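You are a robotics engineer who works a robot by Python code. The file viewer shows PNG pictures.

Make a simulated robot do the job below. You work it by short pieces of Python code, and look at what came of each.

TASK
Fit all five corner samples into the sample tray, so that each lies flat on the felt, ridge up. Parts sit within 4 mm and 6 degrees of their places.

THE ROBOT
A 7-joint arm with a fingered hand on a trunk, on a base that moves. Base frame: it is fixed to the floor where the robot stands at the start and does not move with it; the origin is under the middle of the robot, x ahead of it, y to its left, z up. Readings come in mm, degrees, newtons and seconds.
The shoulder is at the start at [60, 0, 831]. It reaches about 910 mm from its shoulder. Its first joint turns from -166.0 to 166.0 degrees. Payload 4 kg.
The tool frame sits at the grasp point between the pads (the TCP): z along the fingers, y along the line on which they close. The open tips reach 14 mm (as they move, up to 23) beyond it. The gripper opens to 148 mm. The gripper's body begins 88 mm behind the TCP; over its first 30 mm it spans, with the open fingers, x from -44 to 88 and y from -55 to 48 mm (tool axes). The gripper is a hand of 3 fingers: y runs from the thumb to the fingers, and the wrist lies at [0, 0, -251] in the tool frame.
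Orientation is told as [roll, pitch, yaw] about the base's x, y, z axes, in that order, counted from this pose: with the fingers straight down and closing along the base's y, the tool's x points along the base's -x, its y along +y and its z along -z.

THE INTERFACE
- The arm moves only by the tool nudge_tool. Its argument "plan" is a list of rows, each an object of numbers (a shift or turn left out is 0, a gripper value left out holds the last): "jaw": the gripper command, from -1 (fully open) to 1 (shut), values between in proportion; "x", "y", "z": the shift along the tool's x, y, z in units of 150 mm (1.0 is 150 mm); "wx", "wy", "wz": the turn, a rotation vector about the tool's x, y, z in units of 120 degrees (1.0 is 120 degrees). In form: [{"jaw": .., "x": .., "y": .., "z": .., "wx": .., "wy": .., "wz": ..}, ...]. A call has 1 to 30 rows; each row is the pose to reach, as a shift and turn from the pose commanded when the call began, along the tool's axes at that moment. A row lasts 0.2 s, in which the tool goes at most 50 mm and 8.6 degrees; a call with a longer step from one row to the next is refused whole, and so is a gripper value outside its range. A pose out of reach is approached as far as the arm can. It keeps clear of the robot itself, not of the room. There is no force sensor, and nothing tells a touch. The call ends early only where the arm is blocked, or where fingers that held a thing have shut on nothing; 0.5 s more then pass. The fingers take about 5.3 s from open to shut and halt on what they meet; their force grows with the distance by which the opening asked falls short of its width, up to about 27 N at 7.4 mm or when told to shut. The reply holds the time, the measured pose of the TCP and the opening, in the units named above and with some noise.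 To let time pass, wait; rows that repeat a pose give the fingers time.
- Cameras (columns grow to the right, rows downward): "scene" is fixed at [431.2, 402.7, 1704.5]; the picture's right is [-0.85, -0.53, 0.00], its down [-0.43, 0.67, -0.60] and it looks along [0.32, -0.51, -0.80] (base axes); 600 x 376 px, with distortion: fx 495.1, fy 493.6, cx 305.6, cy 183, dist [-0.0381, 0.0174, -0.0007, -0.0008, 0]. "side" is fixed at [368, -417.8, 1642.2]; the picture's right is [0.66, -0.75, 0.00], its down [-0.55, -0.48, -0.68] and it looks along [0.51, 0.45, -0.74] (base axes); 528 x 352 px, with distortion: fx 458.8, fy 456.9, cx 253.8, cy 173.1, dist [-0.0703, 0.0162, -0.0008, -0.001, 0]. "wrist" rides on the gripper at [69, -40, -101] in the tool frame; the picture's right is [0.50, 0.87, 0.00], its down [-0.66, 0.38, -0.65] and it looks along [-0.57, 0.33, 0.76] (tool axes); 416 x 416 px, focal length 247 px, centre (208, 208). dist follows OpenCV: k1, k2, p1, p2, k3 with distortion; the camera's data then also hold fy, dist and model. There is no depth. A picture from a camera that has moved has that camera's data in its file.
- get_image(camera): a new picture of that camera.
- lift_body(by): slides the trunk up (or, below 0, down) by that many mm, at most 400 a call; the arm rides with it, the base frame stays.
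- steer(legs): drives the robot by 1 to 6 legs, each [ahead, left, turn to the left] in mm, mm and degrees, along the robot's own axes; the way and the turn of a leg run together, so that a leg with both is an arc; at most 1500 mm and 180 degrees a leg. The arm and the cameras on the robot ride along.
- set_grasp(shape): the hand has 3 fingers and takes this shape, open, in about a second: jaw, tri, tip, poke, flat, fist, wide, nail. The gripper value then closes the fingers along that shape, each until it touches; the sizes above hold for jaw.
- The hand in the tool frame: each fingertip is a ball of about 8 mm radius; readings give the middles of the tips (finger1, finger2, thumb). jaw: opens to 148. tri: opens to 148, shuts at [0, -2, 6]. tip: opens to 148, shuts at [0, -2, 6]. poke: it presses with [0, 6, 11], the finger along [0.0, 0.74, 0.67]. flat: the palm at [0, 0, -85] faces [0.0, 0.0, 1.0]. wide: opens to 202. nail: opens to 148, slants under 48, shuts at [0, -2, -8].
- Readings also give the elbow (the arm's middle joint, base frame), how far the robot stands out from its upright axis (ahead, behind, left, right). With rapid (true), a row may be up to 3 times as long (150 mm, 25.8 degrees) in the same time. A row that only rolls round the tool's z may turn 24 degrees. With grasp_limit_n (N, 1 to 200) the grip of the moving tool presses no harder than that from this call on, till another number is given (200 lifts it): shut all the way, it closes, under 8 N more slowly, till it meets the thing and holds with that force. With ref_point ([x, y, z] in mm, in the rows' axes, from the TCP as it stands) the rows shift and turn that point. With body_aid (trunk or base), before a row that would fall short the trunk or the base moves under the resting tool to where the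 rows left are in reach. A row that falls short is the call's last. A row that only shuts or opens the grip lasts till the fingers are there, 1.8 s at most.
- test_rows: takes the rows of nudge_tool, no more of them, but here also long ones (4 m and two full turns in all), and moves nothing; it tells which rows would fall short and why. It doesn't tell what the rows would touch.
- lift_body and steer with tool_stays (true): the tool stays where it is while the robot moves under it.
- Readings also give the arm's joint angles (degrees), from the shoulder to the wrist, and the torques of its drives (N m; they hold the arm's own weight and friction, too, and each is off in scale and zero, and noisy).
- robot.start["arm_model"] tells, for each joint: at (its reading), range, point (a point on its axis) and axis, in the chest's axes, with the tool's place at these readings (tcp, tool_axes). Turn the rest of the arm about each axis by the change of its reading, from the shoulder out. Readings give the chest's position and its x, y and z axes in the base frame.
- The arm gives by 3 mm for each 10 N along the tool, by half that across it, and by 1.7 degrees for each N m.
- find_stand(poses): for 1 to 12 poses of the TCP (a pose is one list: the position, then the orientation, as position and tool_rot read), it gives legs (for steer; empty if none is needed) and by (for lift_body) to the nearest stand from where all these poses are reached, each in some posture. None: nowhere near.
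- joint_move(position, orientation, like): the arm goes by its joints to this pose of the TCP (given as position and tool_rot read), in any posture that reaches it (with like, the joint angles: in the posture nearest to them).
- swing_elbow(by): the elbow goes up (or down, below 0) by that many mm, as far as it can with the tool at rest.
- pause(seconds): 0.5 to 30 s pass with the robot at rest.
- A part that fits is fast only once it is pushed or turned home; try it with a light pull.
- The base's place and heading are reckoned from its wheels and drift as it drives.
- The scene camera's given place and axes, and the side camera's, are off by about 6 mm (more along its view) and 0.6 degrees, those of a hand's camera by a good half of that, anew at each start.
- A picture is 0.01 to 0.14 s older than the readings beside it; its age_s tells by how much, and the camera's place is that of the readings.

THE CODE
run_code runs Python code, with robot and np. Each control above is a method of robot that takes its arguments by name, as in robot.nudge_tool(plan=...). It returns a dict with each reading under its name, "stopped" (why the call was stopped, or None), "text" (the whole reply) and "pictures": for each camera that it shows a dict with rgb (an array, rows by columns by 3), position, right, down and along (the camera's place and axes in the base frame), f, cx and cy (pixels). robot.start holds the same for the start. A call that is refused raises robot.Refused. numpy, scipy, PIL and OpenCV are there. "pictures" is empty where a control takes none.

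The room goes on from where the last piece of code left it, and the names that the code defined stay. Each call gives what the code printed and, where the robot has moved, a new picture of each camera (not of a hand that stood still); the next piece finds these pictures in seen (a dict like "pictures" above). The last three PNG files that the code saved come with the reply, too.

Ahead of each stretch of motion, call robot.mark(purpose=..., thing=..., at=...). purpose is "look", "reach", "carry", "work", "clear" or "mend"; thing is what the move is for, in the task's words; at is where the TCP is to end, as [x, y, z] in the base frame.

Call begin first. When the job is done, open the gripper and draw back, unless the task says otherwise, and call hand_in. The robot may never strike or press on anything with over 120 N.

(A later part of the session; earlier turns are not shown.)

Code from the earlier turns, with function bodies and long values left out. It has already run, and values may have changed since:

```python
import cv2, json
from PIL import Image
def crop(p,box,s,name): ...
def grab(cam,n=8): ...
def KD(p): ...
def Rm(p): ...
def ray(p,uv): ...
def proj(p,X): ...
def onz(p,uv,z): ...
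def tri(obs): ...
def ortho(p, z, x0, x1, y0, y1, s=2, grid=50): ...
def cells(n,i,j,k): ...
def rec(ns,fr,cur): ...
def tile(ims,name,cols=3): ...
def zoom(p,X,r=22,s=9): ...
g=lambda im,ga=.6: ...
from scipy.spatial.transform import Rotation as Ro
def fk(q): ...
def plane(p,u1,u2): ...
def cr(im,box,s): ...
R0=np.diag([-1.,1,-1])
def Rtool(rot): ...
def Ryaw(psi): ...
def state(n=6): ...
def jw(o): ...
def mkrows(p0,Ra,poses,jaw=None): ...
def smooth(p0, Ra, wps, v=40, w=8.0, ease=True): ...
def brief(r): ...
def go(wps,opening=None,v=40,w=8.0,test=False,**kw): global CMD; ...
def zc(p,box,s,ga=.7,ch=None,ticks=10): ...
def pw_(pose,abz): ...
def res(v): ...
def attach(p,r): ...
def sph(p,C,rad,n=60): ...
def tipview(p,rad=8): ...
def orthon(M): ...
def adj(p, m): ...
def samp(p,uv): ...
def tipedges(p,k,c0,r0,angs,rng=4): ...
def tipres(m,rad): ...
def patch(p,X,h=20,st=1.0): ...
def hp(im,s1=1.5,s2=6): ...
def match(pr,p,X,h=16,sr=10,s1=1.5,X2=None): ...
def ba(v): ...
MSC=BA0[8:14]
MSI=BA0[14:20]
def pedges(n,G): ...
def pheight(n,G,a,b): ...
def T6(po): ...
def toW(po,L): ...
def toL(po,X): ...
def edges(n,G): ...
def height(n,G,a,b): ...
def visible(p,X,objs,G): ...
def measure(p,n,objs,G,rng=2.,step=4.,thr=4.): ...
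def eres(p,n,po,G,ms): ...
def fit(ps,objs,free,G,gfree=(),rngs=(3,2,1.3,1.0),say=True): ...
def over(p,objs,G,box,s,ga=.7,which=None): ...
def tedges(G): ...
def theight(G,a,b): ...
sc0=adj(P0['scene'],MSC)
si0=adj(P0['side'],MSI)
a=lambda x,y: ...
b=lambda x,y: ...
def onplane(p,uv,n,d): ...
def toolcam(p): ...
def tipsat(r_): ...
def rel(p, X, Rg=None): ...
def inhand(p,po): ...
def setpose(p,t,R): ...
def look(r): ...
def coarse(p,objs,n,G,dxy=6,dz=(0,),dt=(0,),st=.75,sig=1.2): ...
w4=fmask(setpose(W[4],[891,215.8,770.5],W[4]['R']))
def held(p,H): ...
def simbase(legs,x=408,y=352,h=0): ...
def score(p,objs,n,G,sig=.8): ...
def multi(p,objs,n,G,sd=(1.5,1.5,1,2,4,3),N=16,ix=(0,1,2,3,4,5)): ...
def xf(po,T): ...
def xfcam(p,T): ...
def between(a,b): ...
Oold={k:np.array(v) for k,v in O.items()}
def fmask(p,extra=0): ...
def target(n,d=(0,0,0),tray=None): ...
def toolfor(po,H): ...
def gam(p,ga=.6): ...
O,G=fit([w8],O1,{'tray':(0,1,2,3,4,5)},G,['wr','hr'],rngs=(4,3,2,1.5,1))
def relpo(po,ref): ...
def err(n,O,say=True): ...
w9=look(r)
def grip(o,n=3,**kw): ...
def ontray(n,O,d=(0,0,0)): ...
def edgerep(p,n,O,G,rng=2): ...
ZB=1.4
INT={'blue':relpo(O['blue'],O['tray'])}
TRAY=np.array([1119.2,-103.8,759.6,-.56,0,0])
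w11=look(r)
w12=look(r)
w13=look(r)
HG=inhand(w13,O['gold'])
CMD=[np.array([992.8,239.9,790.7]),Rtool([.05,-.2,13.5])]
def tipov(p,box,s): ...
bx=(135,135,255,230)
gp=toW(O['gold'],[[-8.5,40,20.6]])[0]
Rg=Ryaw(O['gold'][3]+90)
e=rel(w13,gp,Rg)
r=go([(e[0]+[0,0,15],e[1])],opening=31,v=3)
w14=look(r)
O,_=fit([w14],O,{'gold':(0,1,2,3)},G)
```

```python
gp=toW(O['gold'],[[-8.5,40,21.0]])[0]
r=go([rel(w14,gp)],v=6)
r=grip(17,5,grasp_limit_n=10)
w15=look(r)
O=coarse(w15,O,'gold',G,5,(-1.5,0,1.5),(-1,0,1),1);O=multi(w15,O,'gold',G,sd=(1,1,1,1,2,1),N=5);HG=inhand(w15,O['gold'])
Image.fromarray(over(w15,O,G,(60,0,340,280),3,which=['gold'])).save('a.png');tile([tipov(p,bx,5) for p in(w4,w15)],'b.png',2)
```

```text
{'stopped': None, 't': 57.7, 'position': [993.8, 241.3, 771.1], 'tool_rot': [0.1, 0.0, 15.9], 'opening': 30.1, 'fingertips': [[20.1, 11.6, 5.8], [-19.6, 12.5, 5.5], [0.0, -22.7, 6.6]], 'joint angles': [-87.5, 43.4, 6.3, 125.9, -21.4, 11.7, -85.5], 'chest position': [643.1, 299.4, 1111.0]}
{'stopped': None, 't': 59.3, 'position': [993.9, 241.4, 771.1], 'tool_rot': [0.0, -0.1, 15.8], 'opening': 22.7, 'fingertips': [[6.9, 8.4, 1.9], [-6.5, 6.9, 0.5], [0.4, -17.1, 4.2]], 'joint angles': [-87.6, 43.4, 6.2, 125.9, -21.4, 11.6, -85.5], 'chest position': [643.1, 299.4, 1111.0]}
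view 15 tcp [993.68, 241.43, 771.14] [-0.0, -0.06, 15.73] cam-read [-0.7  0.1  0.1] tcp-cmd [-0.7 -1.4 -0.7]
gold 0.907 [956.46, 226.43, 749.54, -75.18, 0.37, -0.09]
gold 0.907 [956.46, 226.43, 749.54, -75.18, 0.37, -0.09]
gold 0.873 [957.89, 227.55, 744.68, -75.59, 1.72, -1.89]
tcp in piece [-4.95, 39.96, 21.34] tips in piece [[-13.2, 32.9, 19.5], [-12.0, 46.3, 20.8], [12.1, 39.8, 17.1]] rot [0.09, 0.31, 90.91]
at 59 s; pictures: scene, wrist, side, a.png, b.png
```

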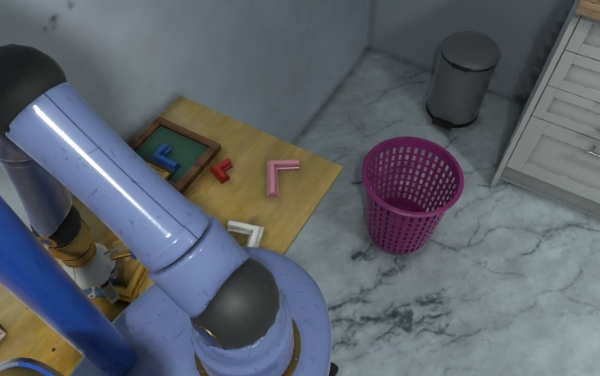

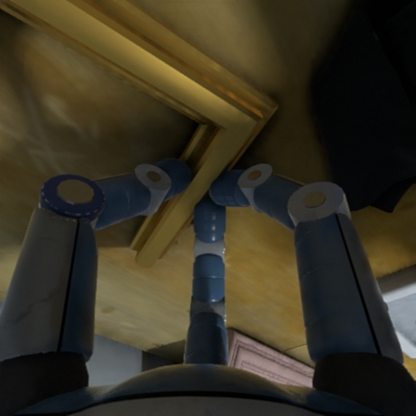

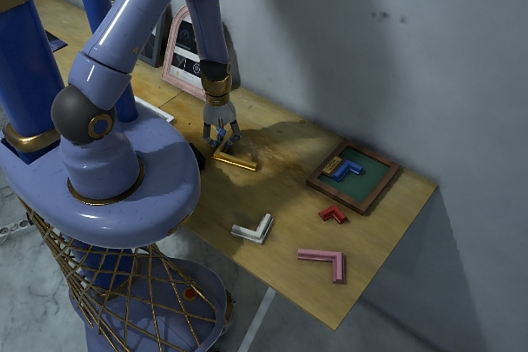

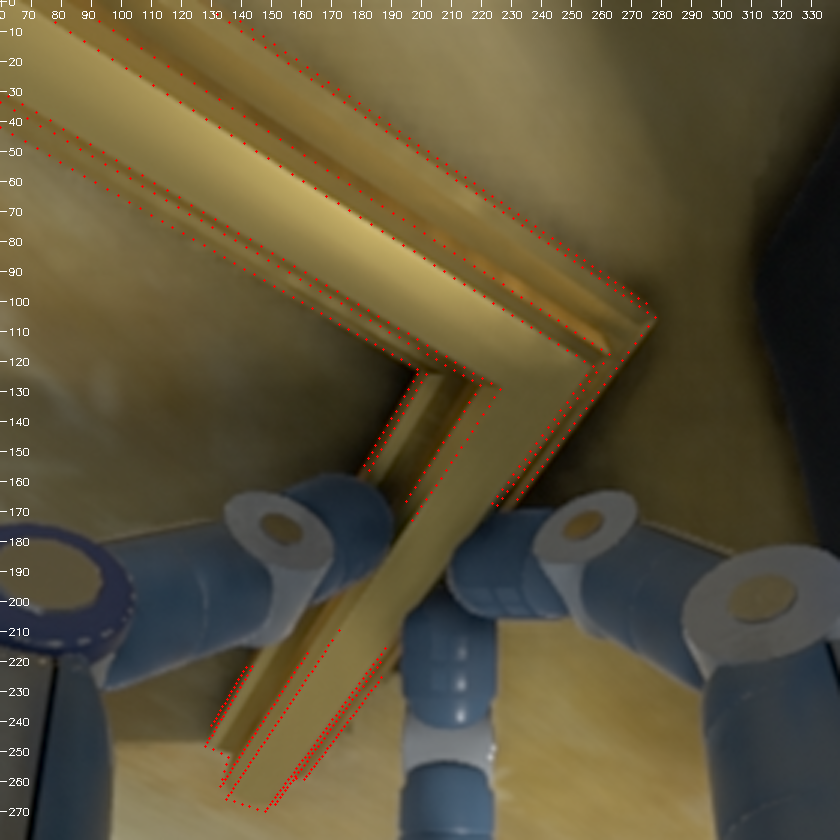

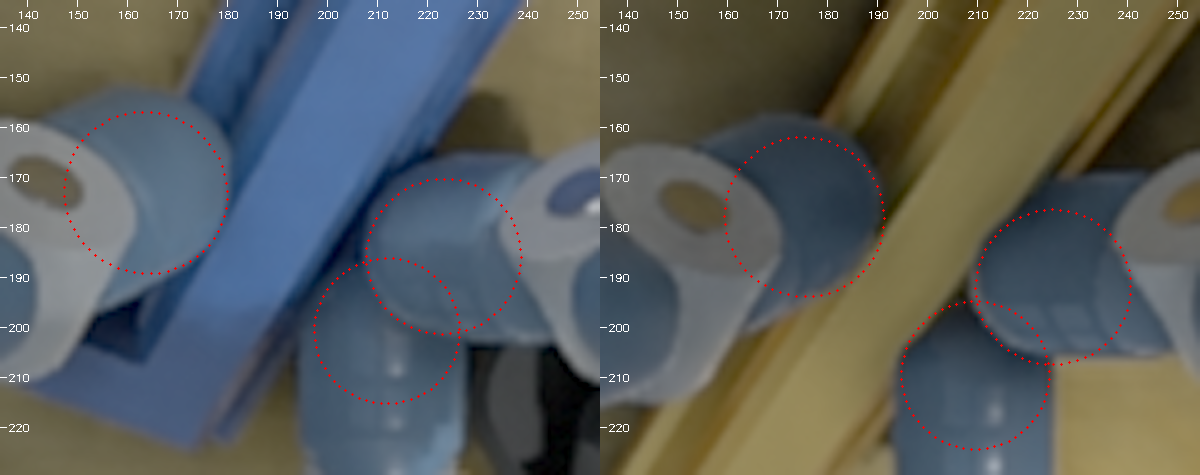

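```python
r=grip(17,3,grasp_limit_n=3)
def chk(n,name='a.png',box=(60,0,340,280),dxy=3,N=4):
    global O
    p=look(r)
    if dxy: O=coarse(p,O,n,G,dxy,(-1.5,0,1.5),(-1,0,1),1)
    O=multi(p,O,n,G,sd=(1,1,1,1,2,1),N=N);H=inhand(p,O[n])
    tile([over(p,O,G,box,2,which=[n]),tipov(p,bx,5)],name,2);return p,H
w16,HG=chk('gold')
```

```text
{'stopped': None, 't': 60.4, 'position': [994.8, 242.3, 772.2], 'tool_rot': [0.0, -0.1, 15.8], 'opening': 20.3, 'fingertips': [[10.1, 8.4, 4.0], [-9.7, 8.1, 3.4], [-0.3, -17.8, 4.9]], 'joint angles': [-87.6, 43.2, 6.3, 125.9, -21.4, 11.7, -85.5], 'chest position': [643.0, 299.4, 1111.0]}
view 16 tcp [994.49, 242.28, 772.14] [-0.01, -0.09, 15.84] cam-read [-1.  -0.1 -0.2] tcp-cmd [ 0.1 -0.5  0.3]
gold 0.877 [958.8, 228.27, 744.77, -75.49, 1.81, -1.92]
gold 0.877 [958.8, 228.27, 744.77, -75.5, 1.81, -1.92]
gold 0.877 [958.8, 228.27, 744.76, -75.49, 1.81, -1.91]
tcp in piece [-3.71, 38.91, 26.29] tips in piece [[-12.0, 28.5, 22.9], [-12.1, 48.3, 22.9], [13.9, 39.5, 20.8]] rot [1.95, 1.68, 91.33]
at 60 s; pictures: scene, wrist, side, a.png
```

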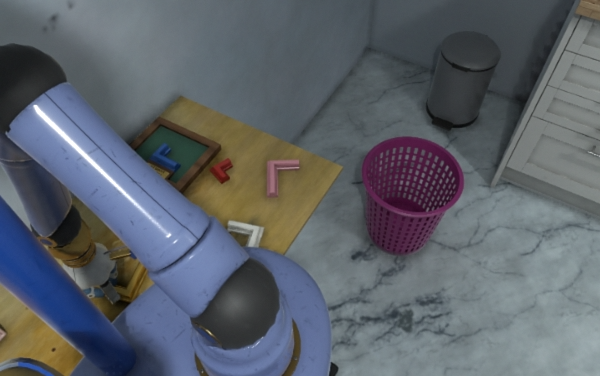

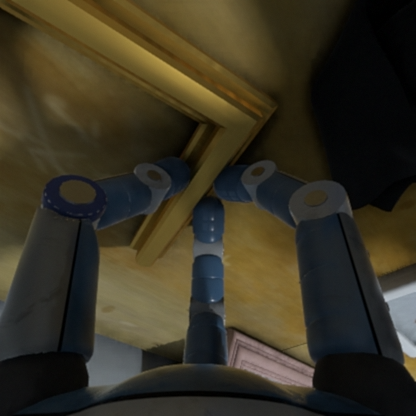

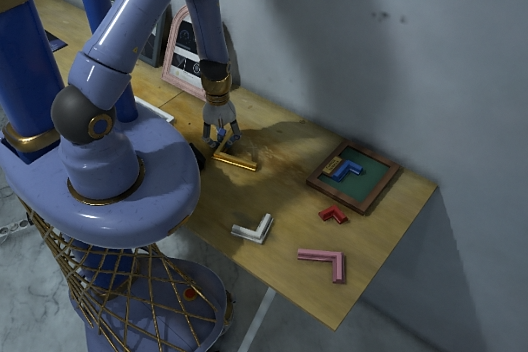

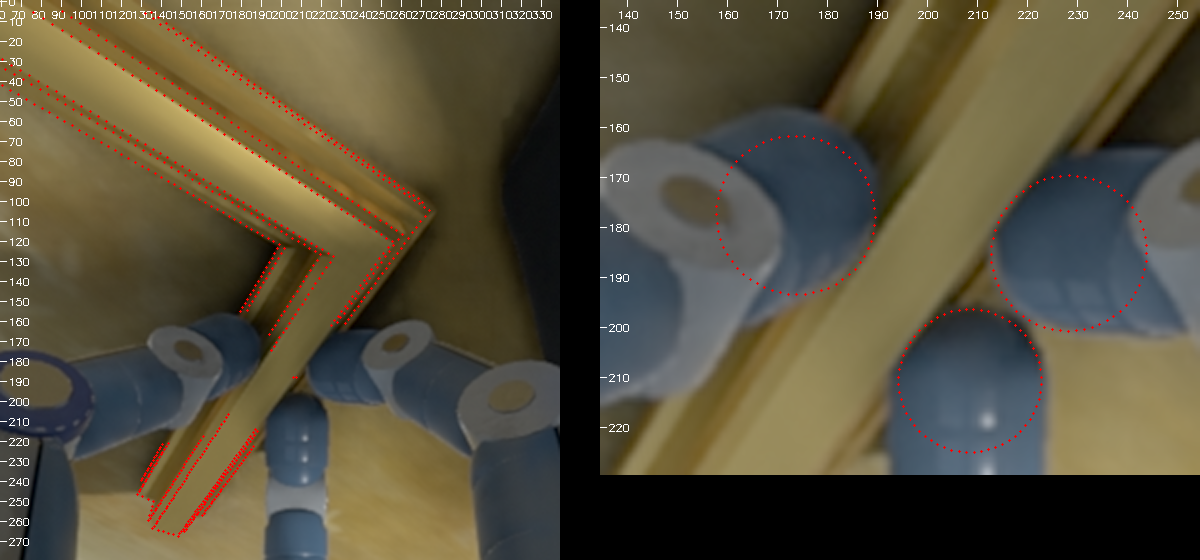

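```python
O['gold']=np.array([956.9,226.6,749.5,-75.2,0,0])
r=grip(26.5,2)
r=go([(CMD[0]+[0,0,-2.3],CMD[1])],v=1.5)
r=grip(15,5,grasp_limit_n=4)
def chk(n,name='a.png',box=(60,0,340,280),dxy=3,N=4,ix=range(6)):
    global O
    p=look(r)
    if dxy: O=coarse(p,O,n,G,dxy,(-1,0,1),(-1,0,1),1)
    O=multi(p,O,n,G,sd=(1,1,.5,1,2,1),N=N,ix=tuple(ix));H=inhand(p,O[n])
    tile([over(p,O,G,box,2,which=[n]),tipov(p,bx,5)],name,2);return p,H
w17,HG=chk('gold',ix=range(4))
```

```text
{'stopped': None, 't': 61.6, 'position': [995.0, 242.4, 771.7], 'tool_rot': [0.1, -0.1, 15.8], 'opening': 26.4, 'fingertips': [[12.7, 9.9, 2.1], [-12.0, 8.3, 1.9], [0.1, -21.2, 5.6]], 'joint angles': [-87.5, 43.3, 6.3, 125.9, -21.4, 11.7, -85.5], 'chest position': [643.1, 299.4, 1111.0]}
{'stopped': None, 't': 62.3, 'position': [993.9, 242.9, 771.7], 'tool_rot': [0.1, -0.1, 15.8], 'opening': 27.5, 'fingertips': [[12.5, 8.9, 2.8], [-12.0, 8.3, 1.9], [0.1, -21.2, 5.6]], 'joint angles': [-87.7, 43.4, 6.3, 125.8, -21.4, 11.6, -85.4], 'chest position': [642.8, 299.5, 1111.1]}
{'stopped': None, 't': 63.9, 'position': [993.1, 241.2, 771.7], 'tool_rot': [-0.1, -0.2, 15.7], 'opening': 21.2, 'fingertips': [[11.3, 8.4, 3.9], [-10.4, 8.1, 3.7], [-0.2, -18.1, 6.0]], 'joint angles': [-87.9, 43.3, 6.1, 125.9, -21.4, 11.6, -85.3], 'chest position': [642.8, 299.4, 1111.0]}
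view 17 tcp [993.46, 241.31, 771.79] [-0.14, -0.15, 15.73] cam-read [1.2 0.4 0.3] tcp-cmd [-0.9 -1.5  2.3]
gold 0.916 [956.07, 225.97, 749.48, -75.1, 0.0, 0.0]
gold 0.916 [956.07, 225.97, 749.48, -75.1, 0.0, 0.0]
gold 0.916 [956.07, 225.97, 749.48, -75.1, 0.0, 0.0]
tcp in piece [-5.21, 40.07, 22.31] tips in piece [[-13.4, 28.7, 18.4], [-13.4, 50.4, 18.6], [12.9, 40.5, 16.4]] rot [-0.14, -0.15, 90.83]
at 64 s; pictures: scene, wrist, side, a.png
```

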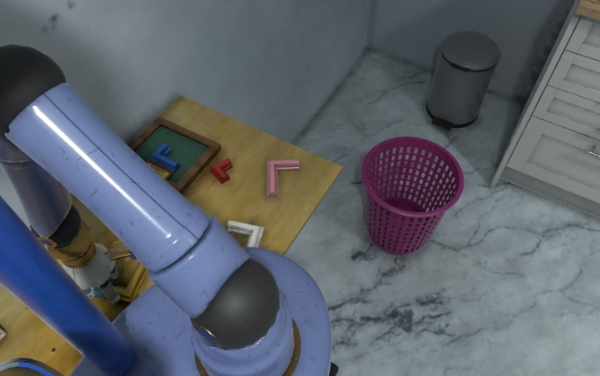

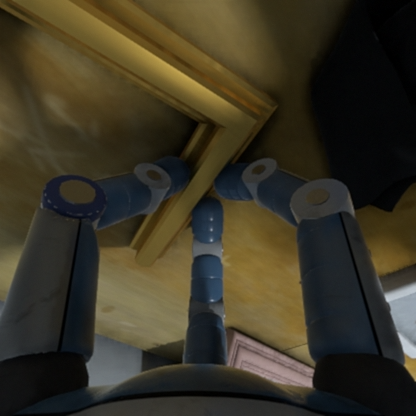

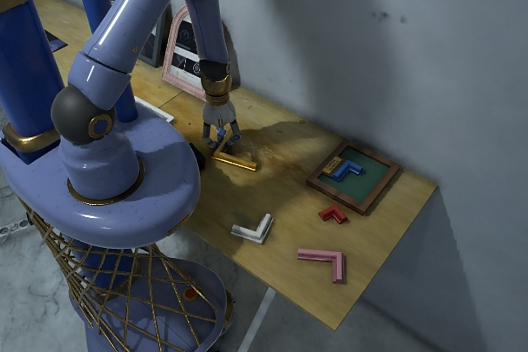

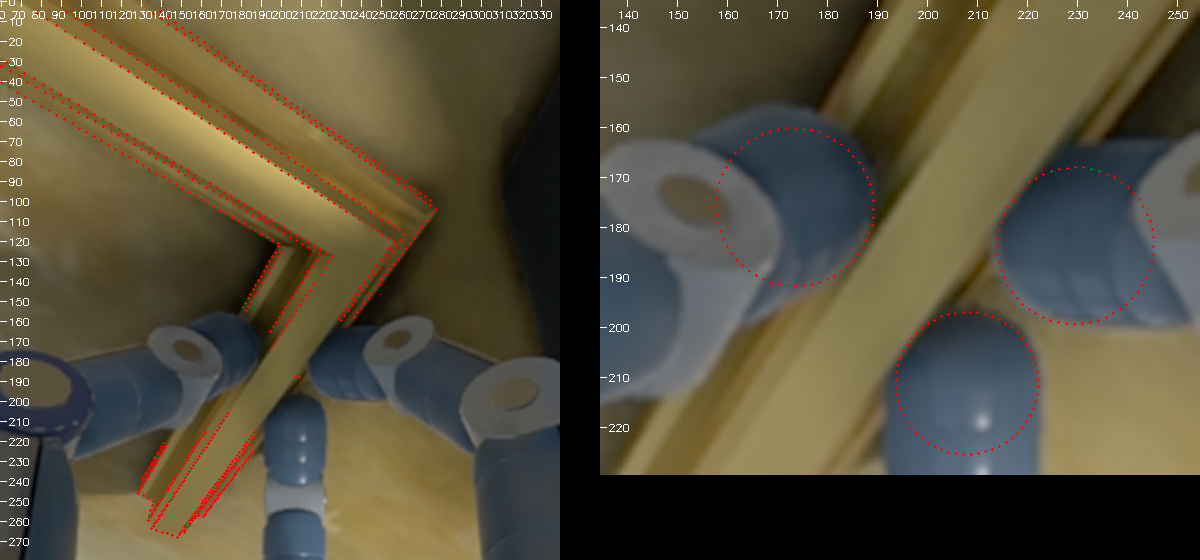

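```python
r=grip(0,3,grasp_limit_n=8)
r=go([(CMD[0]+[0,0,9],CMD[1])],v=2.2)
O['gold']=O['gold']+[0,0,5,0,0,0]
p=look(r)
O=coarse(p,O,'gold',G,5,(-5,-3,-1,1,2),(-1,0,1),1);O=multi(p,O,'gold',G,sd=(1,1,1,1,2,3),N=12);HG=inhand(p,O['gold']);w18=p
tile([over(p,O,G,(60,0,340,280),2,which=['gold']),tipov(p,bx,5)],'a.png',2)
```

```text
{'stopped': None, 't': 64.8, 'position': [993.3, 240.9, 771.2], 'tool_rot': [-0.2, -0.2, 15.7], 'opening': 19.4, 'fingertips': [[8.0, 8.0, 2.8], [-8.5, 6.7, 3.2], [-0.1, -17.0, 5.0]], 'joint angles': [-88.1, 43.4, 5.9, 125.9, -21.4, 11.5, -85.2], 'chest position': [642.8, 299.4, 1111.0]}
{'stopped': None, 't': 66.2, 'position': [993.1, 244.0, 778.2], 'tool_rot': [0.1, -0.1, 15.8], 'opening': 18.0, 'fingertips': [[7.5, 6.0, 2.7], [-8.2, 5.8, 3.5], [0.2, -17.8, 5.7]], 'joint angles': [-87.2, 42.3, 6.8, 126.3, -21.3, 12.3, -85.5], 'chest position': [643.0, 299.4, 1111.0]}
view 18 tcp [992.89, 244.03, 777.8] [0.14, -0.11, 15.75] cam-read [-0.7  0.1 -1.3] tcp-cmd [-1.5  1.2 -0.7]
gold 0.928 [955.6, 227.83, 755.47, -74.41, 0.21, 1.58]
gold 0.928 [955.6, 227.83, 755.47, -74.41, 0.21, 1.58]
gold 0.928 [955.6, 227.83, 755.47, -74.41, 0.21, 1.58]
tcp in piece [-6.2, 40.36, 22.02] tips in piece [[-12.1, 32.8, 19.2], [-11.9, 48.5, 18.4], [11.7, 40.2, 16.8]] rot [-1.44, 0.11, 90.16]
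at 66 s; pictures: scene, wrist, side, a.png
```

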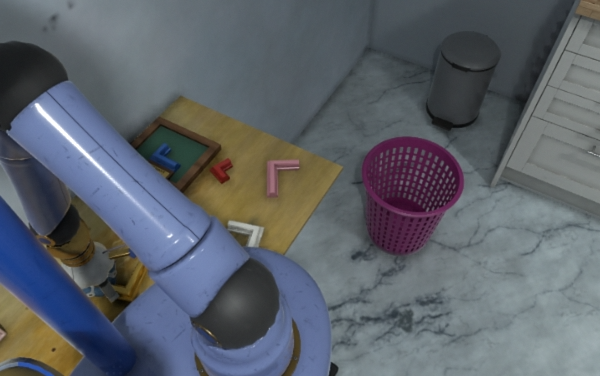

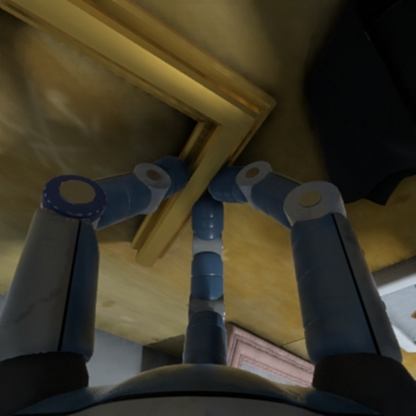

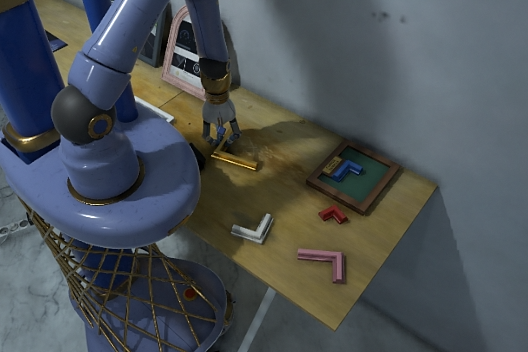

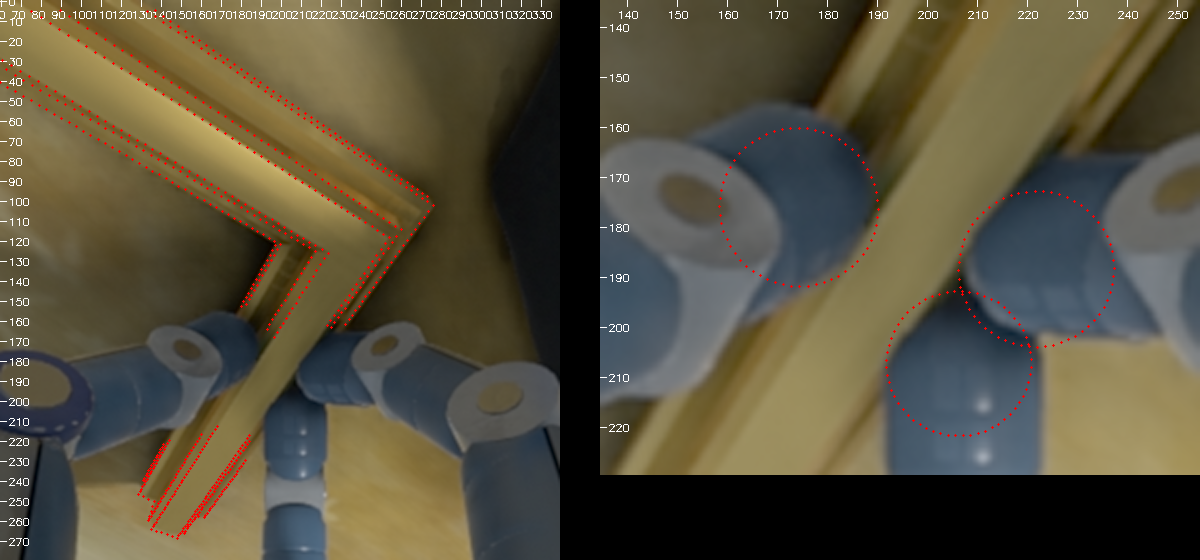

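```python
def mkrows(p0,Ra,poses,jaw=None):
    rows=[];last=np.zeros(3)
    for p,R in poses:
        d=Ra.T@(np.array(p)-p0)/150; w=Ro.from_matrix(Ra.T@R).as_rotvec();n_=np.linalg.norm(w)
        if n_>1e-6:
            w2=w-2*np.pi*w/n_
            if np.linalg.norm(w2-last)<np.linalg.norm(w-last):w=w2
        last=w;w=np.degrees(w)/120
        row={k:float(v) for k,v in dict(x=d[0],y=d[1],z=d[2],wx=w[0],wy=w[1],wz=w[2]).items()}
        if jaw is not None: row['jaw']=jaw
        rows.append(row)
    return rows
O['tray']=TRAY.copy()
X,Rg=toolfor(target('gold',(-2,0,ZB+14)),HG);print(X,Ro.from_matrix(Rg@R0).as_euler('xyz',degrees=True))
path=[(CMD[0]+[0,0,22],Ryaw(8)),([1000,200,820],Ryaw(-20)),([1050,30,820],Ryaw(-100)),([X[0]-10,X[1]+8,818],Ro.from_euler('z',6,degrees=True).as_matrix()@Rg),(X,Rg)]
go(path,v=24,w=8.5,test=True)
```

```text
[1141.9 -162.7  797. ] [ -1.4   0.1 179.6]
25 every row is in reach
fingertips at the last pose, as now bent (base frame): [[1149.0, -168.0, 793.0], [1133.0, -168.0, 792.0], [1141.0, -144.0, 791.0]]
at 66 s; pictures: scene, wrist, side
```

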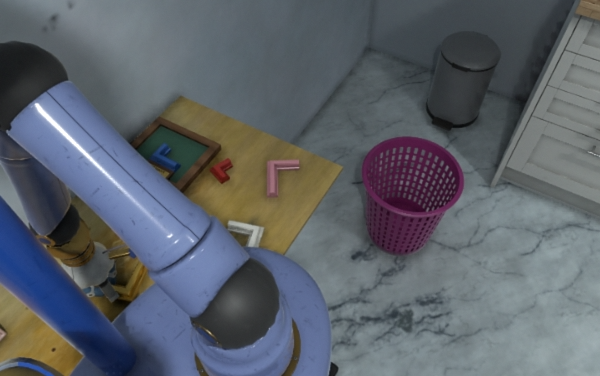

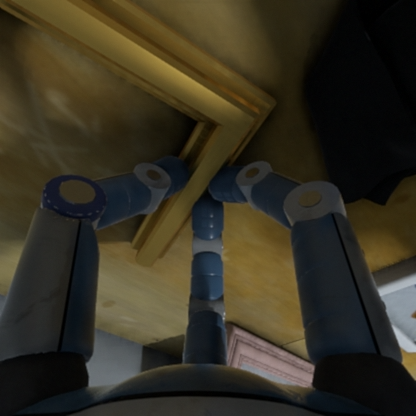

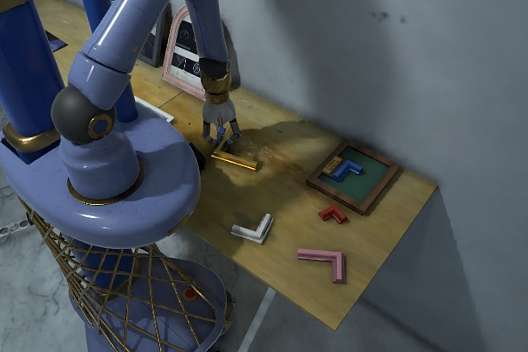

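```python
robot.mark(purpose='carry',thing='gold corner sample',at=toolfor(target('gold',(0,0,ZB)),HG)[0].round(1).tolist())
path[-1]=(X+[0,0,3],Rg)
r=go(path,v=21,w=7.5)
w19=p=look(r)
def fromtray(O):
    t,R=T6(O['tray'])
    for n,v in INT.items():
        t2,R2=T6(v);e=Ro.from_matrix(R@R2).as_euler('xyz',degrees=True);O[n]=np.r_[t+R@t2,e[2],e[0],e[1]]
    return O
def fittray(p,O,d=4):
    O['tray']=TRAY.copy();O=fromtray(O);O=coarse(p,O,'tray',G,d,(-1.5,0,1.5),(0,),1);O=fromtray(O)
    O,_=fit([p],O,{'tray':(0,1,2,3)},G,rngs=(2.5,2,1.5,1));return fromtray(O)
O['gold']=held(p,HG);O=multi(p,O,'gold',G,sd=(1,1,1,1,2,2),N=8);HG=inhand(p,O['gold'])
O=fittray(p,O);err('gold',O)
Image.fromarray(over(p,O,G,(0,0,416,340),3,.6)).save('a.png')
```

```text
{'stopped': None, 't': 72.2, 'position': [1141.4, -163.2, 800.1], 'tool_rot': [-1.4, -0.1, 179.5], 'opening': 18.0, 'fingertips': [[7.8, 6.9, 2.8], [-6.6, 6.5, 3.5], [0.2, -17.8, 5.7]], 'joint angles': [-62.4, 80.3, -30.0, 35.7, 32.9, 70.1, 41.5], 'chest position': [643.2, 299.3, 1111.2]}
view 19 tcp [1140.95, -163.24, 799.76] [-1.48, -0.09, 179.55] cam-read [-1.5 -0.1 -1.1] tcp-cmd [-1.  -0.5 -0.3]
gold 1.209 [1179.85, -158.67, 774.73, 89.76, 3.6, 2.35]
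gold 1.209 [1179.85, -158.67, 774.73, 89.76, 3.6, 2.35]
gold 1.209 [1179.85, -158.67, 774.73, 89.76, 3.6, 2.35]
tcp in piece [-5.76, 40.36, 22.32] tips in piece [[-12.5, 32.4, 19.5], [-12.0, 46.7, 18.0], [12.4, 39.8, 17.9]] rot [-3.85, 3.49, 89.79]
{'tray': [1116.15, -104.33, 759.59, -0.62, 0.0, 0.0]} {} n 162 mad 0.15
gold offset corner/A/B [[-1.36, -1.12, 15.14], [-2.07, -1.21, 10.83], [-1.16, -1.55, 21.72]] yaw 0.38 tilt [3.6, 2.35]
at 72 s; pictures: scene, wrist, side, a.png
```

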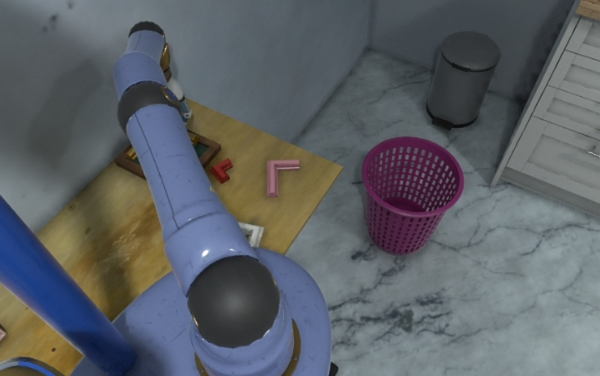

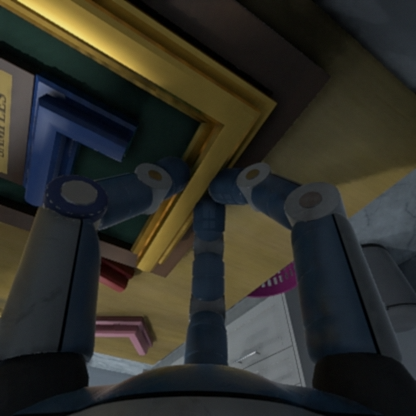

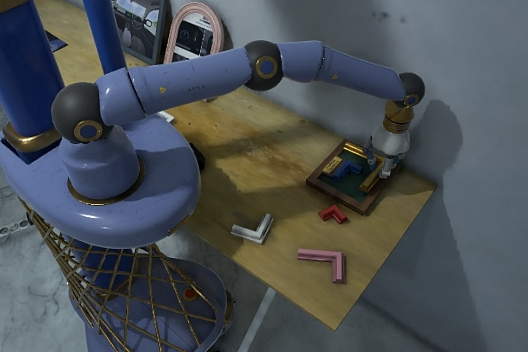

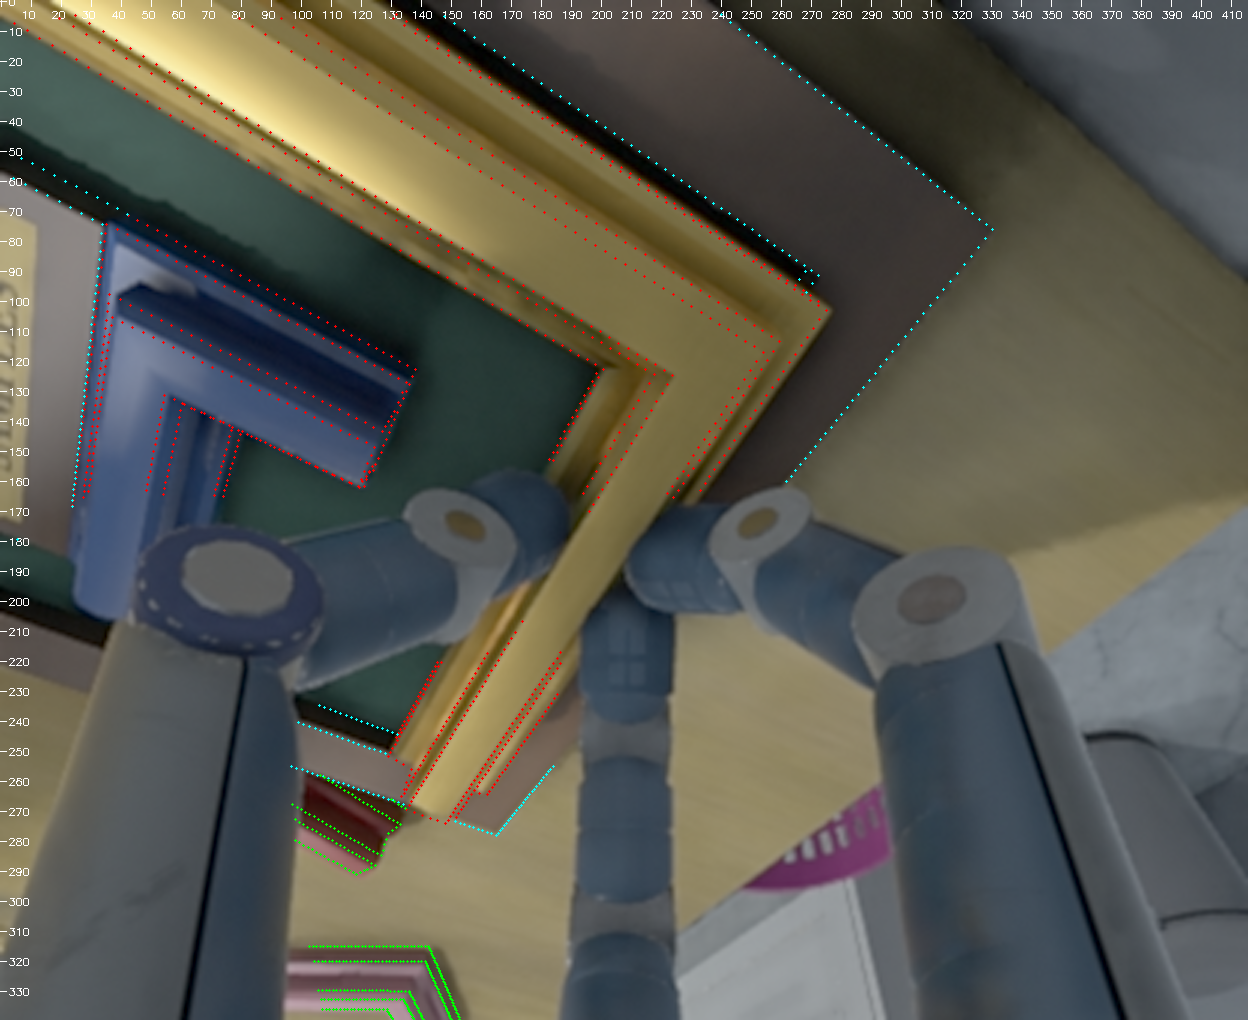

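```python
def sidecam(O,cam='side',n=6):
    q=adj(grab(cam,n),MSI if cam=='side' else MSC);tr=TR_OLD[cam];return xfcam(q,between(tr,O['tray']))
TR_OLD={}
o,_=fit([sc0,si0],{'tray':Oold['tray']-[0,0,1,0,0,0]},{'tray':(0,1,2,3)},G,rngs=(1.5,1,1))
for cam,q in(('side',si0),('scene',sc0)):TR_OLD[cam]=o['tray']
s19=sidecam(O)
O1,_=fit([s19],O,{'gold':(2,4,5)},G,rngs=(1.2,1));err('gold',O1)
tile([over(s19,O,G,(300,130,410,220),5,which=['gold','blue','tray']),zc(s19,(300,130,410,220),5)],'a.png',2)
Image.fromarray(zc(w19,(0,0,300,290),4,.6)).save('b.png')
edgerep(w19,'gold',O,G)
```

```text
{'tray': [1145.54, -78.23, 760.45, 2.53, 0.0, 0.0]} {} n 1577 mad 0.15
{'gold': [1179.85, -158.67, 776.52, 89.76, 2.12, 3.37]} {} n 522 mad 0.13
gold offset corner/A/B [[-1.36, -1.12, 16.92], [-2.07, -1.3, 10.76], [-1.29, -1.59, 20.81]] yaw 0.38 tilt [2.12, 3.37]
1 [12.7 12.7  0. ] [ 12.7 117.8   0. ] 20 w1.00 res px med 0.99 sd 0.17 n [-0.9 -0.5]
2 [117.8 -12.7   0. ] [-12.7 -12.7   0. ] 28 w1.00 res px med -0.06 sd 0.17 n [-0.6  0.8]
4 [117.8  12.7   6.6] [12.7 12.7  6.6] 35 w0.70 res px med -0.06 sd 0.07 n [-0.5  0.9]
5 [12.7 12.7  6.6] [ 12.7 117.8   6.6] 20 w0.70 res px med -0.08 sd 0.14 n [-0.9 -0.5]
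6 [117.8 -12.7   6.6] [-12.7 -12.7   6.6] 28 w0.70 res px med 1.28 sd 0.12 n [-0.6  0.8]
7 [-12.7 -12.7   6.6] [-12.7 117.8   6.6] 29 w0.70 res px med 0.52 sd 1.59 n [-0.8 -0.6]
8 [117.8   6.7  16.1] [ 6.7  6.7 16.1] 33 w0.35 res px med 0.55 sd 0.36 n [-0.5  0.9]
9 [ 6.7  6.7 16.1] [  6.7 117.8  16.1] 27 w0.35 res px med 0.40 sd 0.32 n [-0.9 -0.5]
10 [117.8  -6.7  16.1] [-6.7 -6.7 16.1] 29 w0.38 res px med 0.33 sd 0.12 n [-0.5  0.8]
11 [-6.7 -6.7 16.1] [ -6.7 117.8  16.1] 31 w0.37 res px med -0.06 sd 0.58 n [-0.8 -0.6]
12 [117.8   4.7  18.8] [ 4.7  4.7 18.8] 32 w0.50 res px med -0.11 sd 0.18 n [-0.5  0.9]
13 [ 4.7  4.7 18.8] [  4.7 117.8  18.8] 34 w0.50 res px med -0.23 sd 0.19 n [-0.9 -0.5]
14 [117.8  -4.7  18.8] [-4.7 -4.7 18.8] 24 w0.34 res px med -0.04 sd 0.43 n [-0.5  0.8]
15 [-4.7 -4.7 18.8] [ -4.7 117.8  18.8] 33 w0.41 res px med -0.08 sd 0.62 n [-0.8 -0.6]
19 [ -4.7 117.8  18.8] [  4.7 117.8  18.8] 2 w1.00 res px med -1.77 sd 0.02 n [ 0.3 -0.9]
21 [ 12.7 117.8   6.6] [  6.7 117.8   7.6] 1 w0.70 res px med 1.11 sd 0.00 n [-0.5  0.9]
25 [-12.7 117.8   6.6] [ -6.7 117.8   7.6] 1 w0.70 res px med -0.63 sd 0.00 n [ 0.2 -1. ]
at 72 s; pictures: a.png, b.png
```

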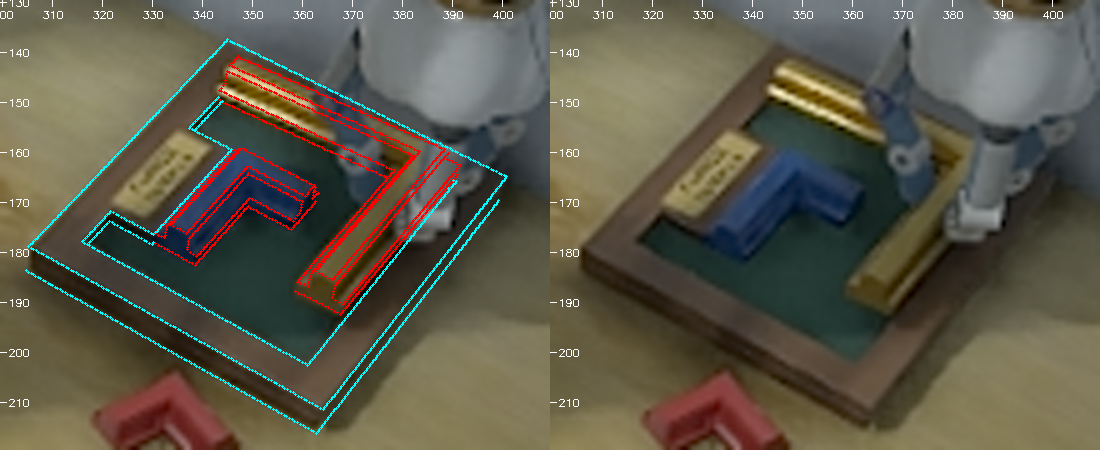

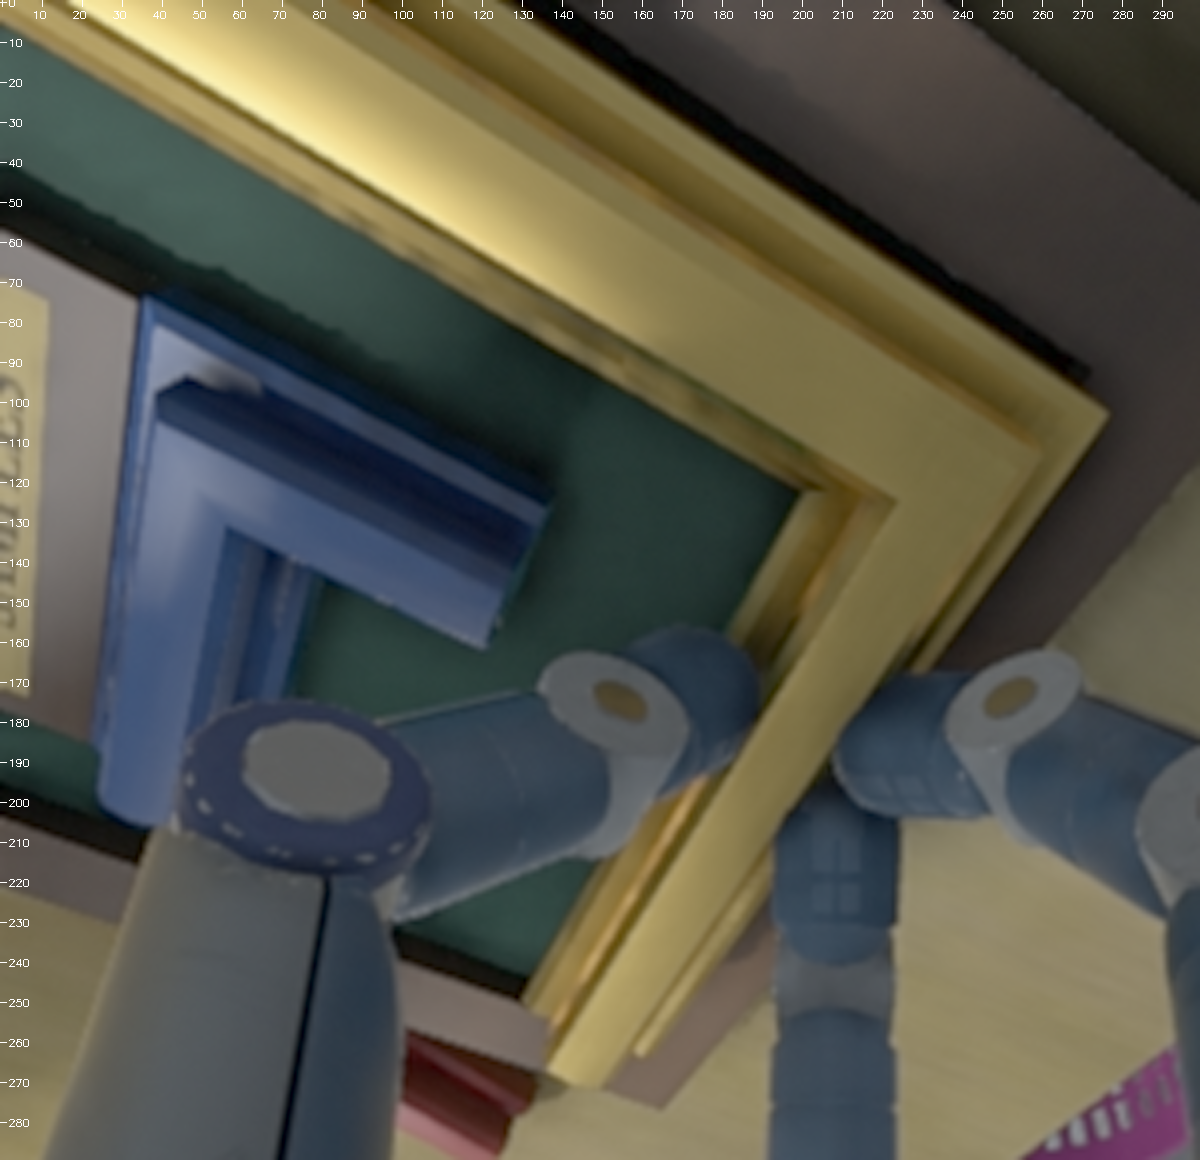

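```python
O['gold']=(O['gold']+O1['gold'])/2;HG=inhand(w19,O['gold'])
e1=rel(w19,*toolfor(target('gold',(-1.5,0,ZB+10)),HG));e2=rel(w19,*toolfor(target('gold',(-1.5,0,ZB+2)),HG))
r=go([e1,e2],v=3,w=1.5)
w20=p=look(r)
O['gold']=held(p,HG);O=multi(p,O,'gold',G,sd=(1,1,1,1,2,2),N=8);HG=inhand(p,O['gold'])
O=fittray(p,O);err('gold',O)
Image.fromarray(over(p,O,G,(0,0,340,300),4,.6)).save('a.png')
s=sidecam(O);tile([over(s,O,G,(300,130,410,220),5,which=['gold','blue','tray']),zc(s,(300,130,410,220),5)],'b.png',2)
```

```text
tcp in piece [-5.94, 40.03, 21.9] tips in piece [[-12.6, 32.1, 19.0], [-12.1, 46.4, 17.6], [12.2, 39.6, 17.6]] rot [-4.35, 2.76, 89.79]
{'stopped': None, 't': 74.1, 'position': [1139.0, -162.2, 783.7], 'tool_rot': [-4.3, 3.1, 178.9], 'opening': 18.0, 'fingertips': [[7.8, 6.9, 2.8], [-6.6, 6.5, 3.5], [0.2, -17.8, 5.7]], 'joint angles': [-60.5, 80.3, -27.3, 38.0, 35.2, 67.3, 38.3], 'chest position': [643.1, 299.3, 1111.2]}
view 20 tcp [1138.93, -162.09, 783.79] [-4.3, 3.13, 178.93] cam-read [-0.2  0.4  0.3] tcp-cmd [-1.7  0.5 -1.4]
gold 1.376 [1179.28, -156.85, 761.38, 89.2, 0.14, -0.23]
gold 1.376 [1179.28, -156.85, 761.39, 89.21, 0.14, -0.23]
gold 1.376 [1179.27, -156.87, 761.26, 89.21, 0.12, -0.27]
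tcp in piece [-5.71, 40.32, 22.34] tips in piece [[-12.4, 32.4, 19.5], [-11.9, 46.7, 18.0], [12.5, 39.8, 17.9]] rot [-4.07, 3.27, 89.74]
{'tray': [1115.87, -103.59, 758.85, -0.67, 0.0, 0.0]} {} n 207 mad 0.18
gold offset corner/A/B [[-1.62, 0.01, 2.54], [-1.39, 0.0, 2.96], [-1.62, 0.24, 2.79]] yaw -0.13 tilt [0.14, -0.23]
at 74 s; pictures: scene, wrist, side, a.png, b.png
```

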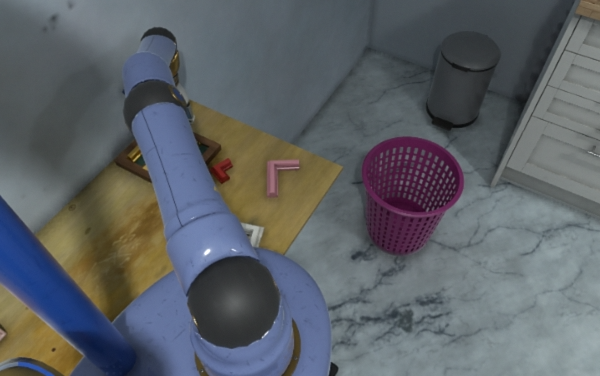

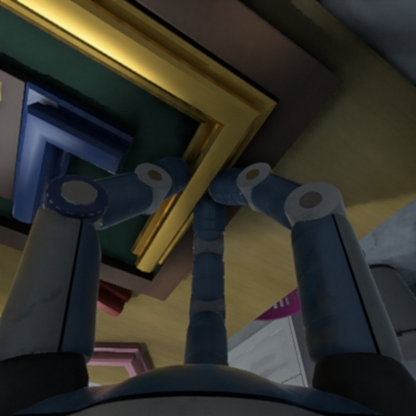

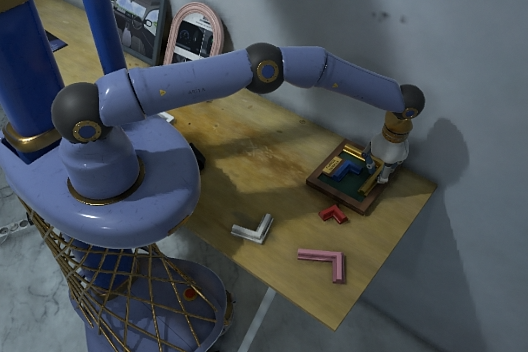

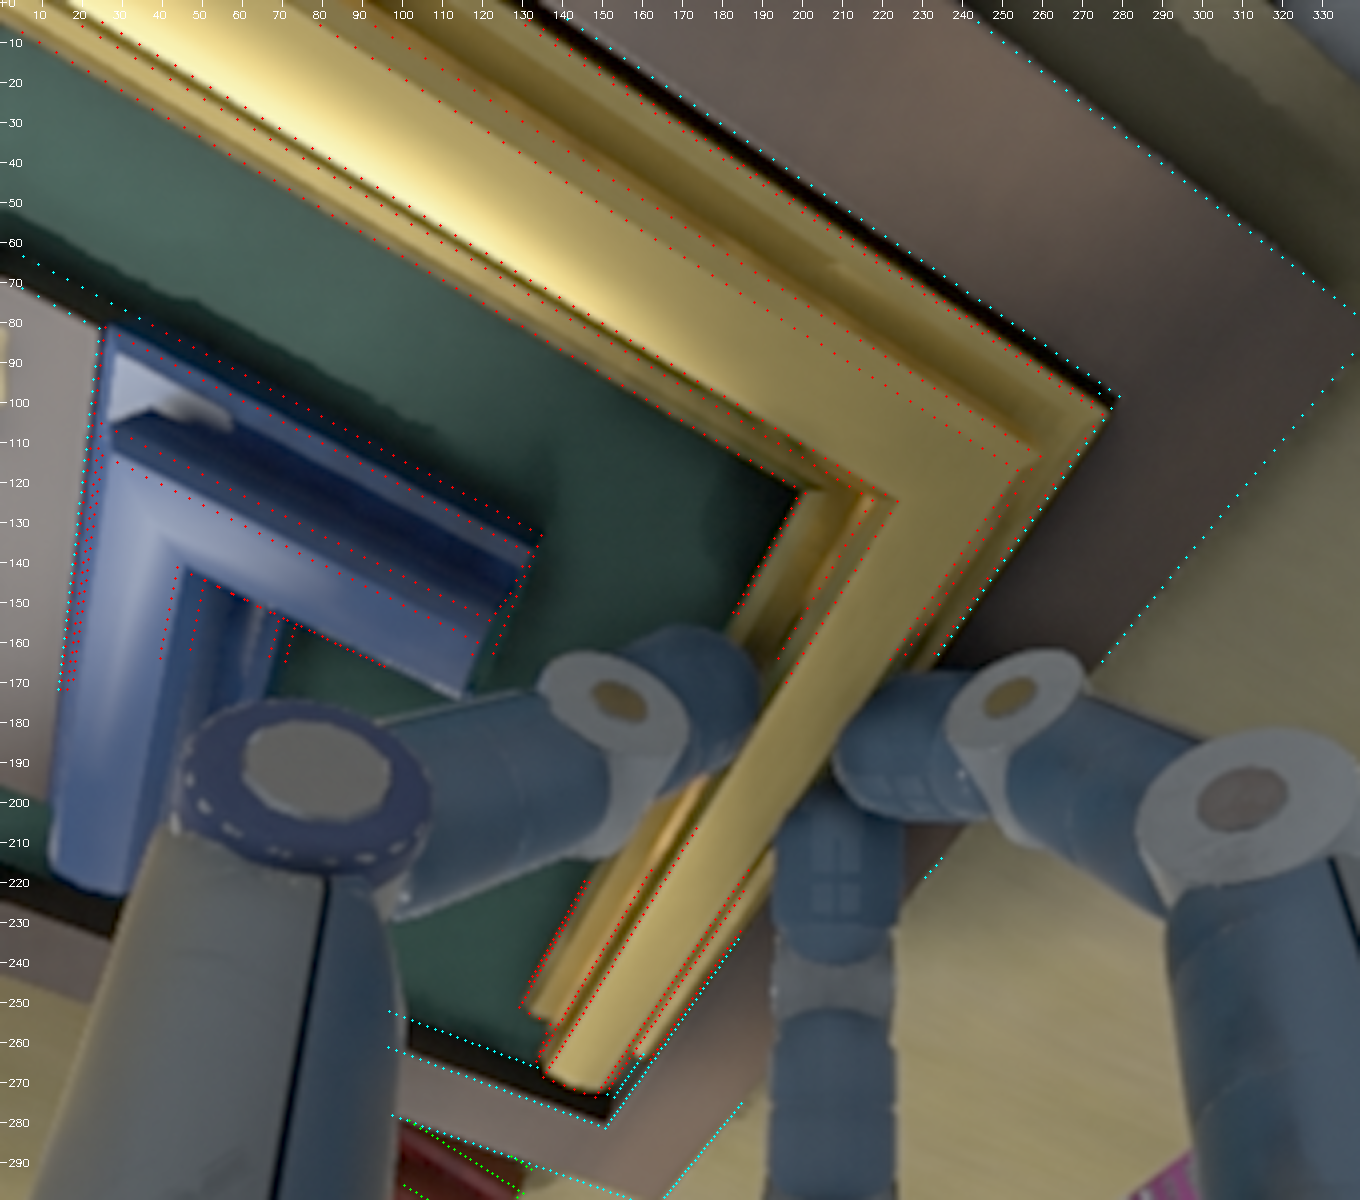

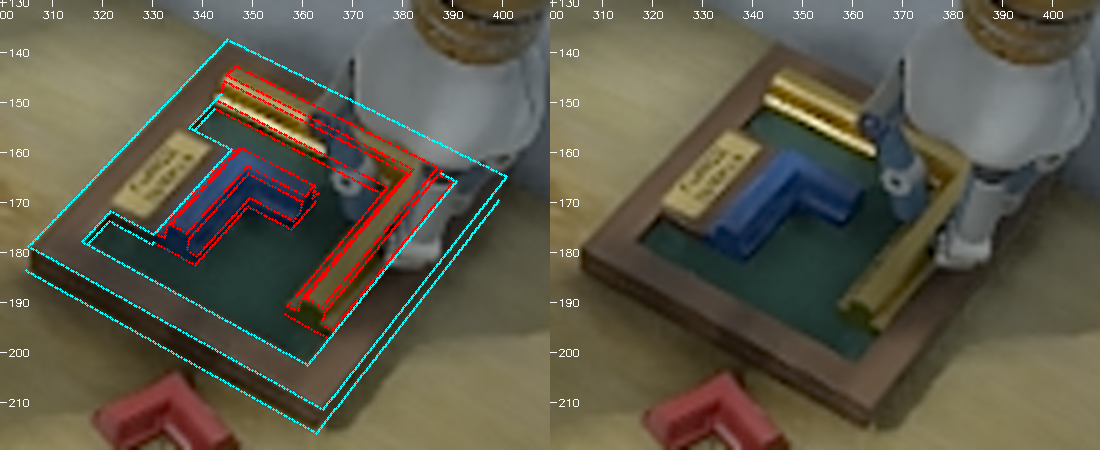

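```python
r=go([(CMD[0]+[3.0,-1.1,-1.0],CMD[1])],v=1.6)
robot.mark(purpose='clear',thing='gold corner sample',at=(CMD[0]+[0,0,20]).round(1).tolist())
r=grip(33,3)
w21=p=look(r)
O['gold']=ontray('gold',O,(.8,-.6,ZB));INT['gold']=relpo(O['gold'],O['tray'])
O=fittray(p,O);O,_=fit([p],O,{'gold':(0,1,3),'blue':(0,1,3)},G,rngs=(2,1.5,1));err('gold',O);err('blue',O);inhand(p,O['gold'])
Image.fromarray(over(p,O,G,(0,0,340,300),3,.6)).save('a.png');Image.fromarray(zc(p,(0,0,340,300),3,.6)).save('b.png')
```

```text
{'stopped': None, 't': 75.1, 'position': [1142.9, -163.5, 783.0], 'tool_rot': [-4.3, 3.0, 179.0], 'opening': 18.0, 'fingertips': [[7.8, 6.9, 2.8], [-6.6, 6.5, 3.5], [0.2, -17.8, 5.7]], 'joint angles': [-60.1, 81.5, -27.3, 35.6, 35.0, 68.4, 39.2], 'chest position': [642.9, 299.4, 1111.2]}
{'stopped': None, 't': 77.0, 'position': [1144.5, -162.7, 787.0], 'tool_rot': [-4.2, 3.0, 179.0], 'opening': 33.6, 'fingertips': [[21.0, 12.9, 5.7], [-21.8, 11.0, 5.9], [-0.1, -25.1, 6.5]], 'joint angles': [-60.1, 81.4, -27.4, 35.2, 34.9, 68.7, 39.4], 'chest position': [643.1, 299.5, 1111.9]}
view 21 tcp [1143.78, -162.74, 786.7] [-4.19, 3.03, 179.01] cam-read [-2.4 -0.1 -1. ] tcp-cmd [0.2 0.9 2.5]
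{'tray': [1116.88, -103.39, 760.12, -0.64, 0.0, 0.0]} {} n 216 mad 0.16
{'gold': [1182.26, -157.27, 761.52, 89.54, 0.0, 0.0], 'blue': [1131.21, -76.53, 761.52, 179.18, -0.0, 0.0]} {} n 595 mad 0.12
gold offset corner/A/B [[0.32, -0.62, 1.4], [-0.0, -0.62, 1.4], [0.32, -0.95, 1.4]] yaw 0.18 tilt [0.0, 0.0]
blue offset corner/A/B [[0.9, 0.76, 1.4], [0.9, 0.93, 1.4], [0.81, 0.76, 1.4]] yaw -0.18 tilt [-0.0, 0.0]
tcp in piece [-5.78, 38.43, 25.18] tips in piece [[-18.4, 17.2, 19.7], [-16.1, 59.9, 17.3], [19.7, 38.1, 20.5]] rot [-4.19, 3.03, 89.48]
at 77 s; pictures: scene, wrist, side, a.png, b.png
```

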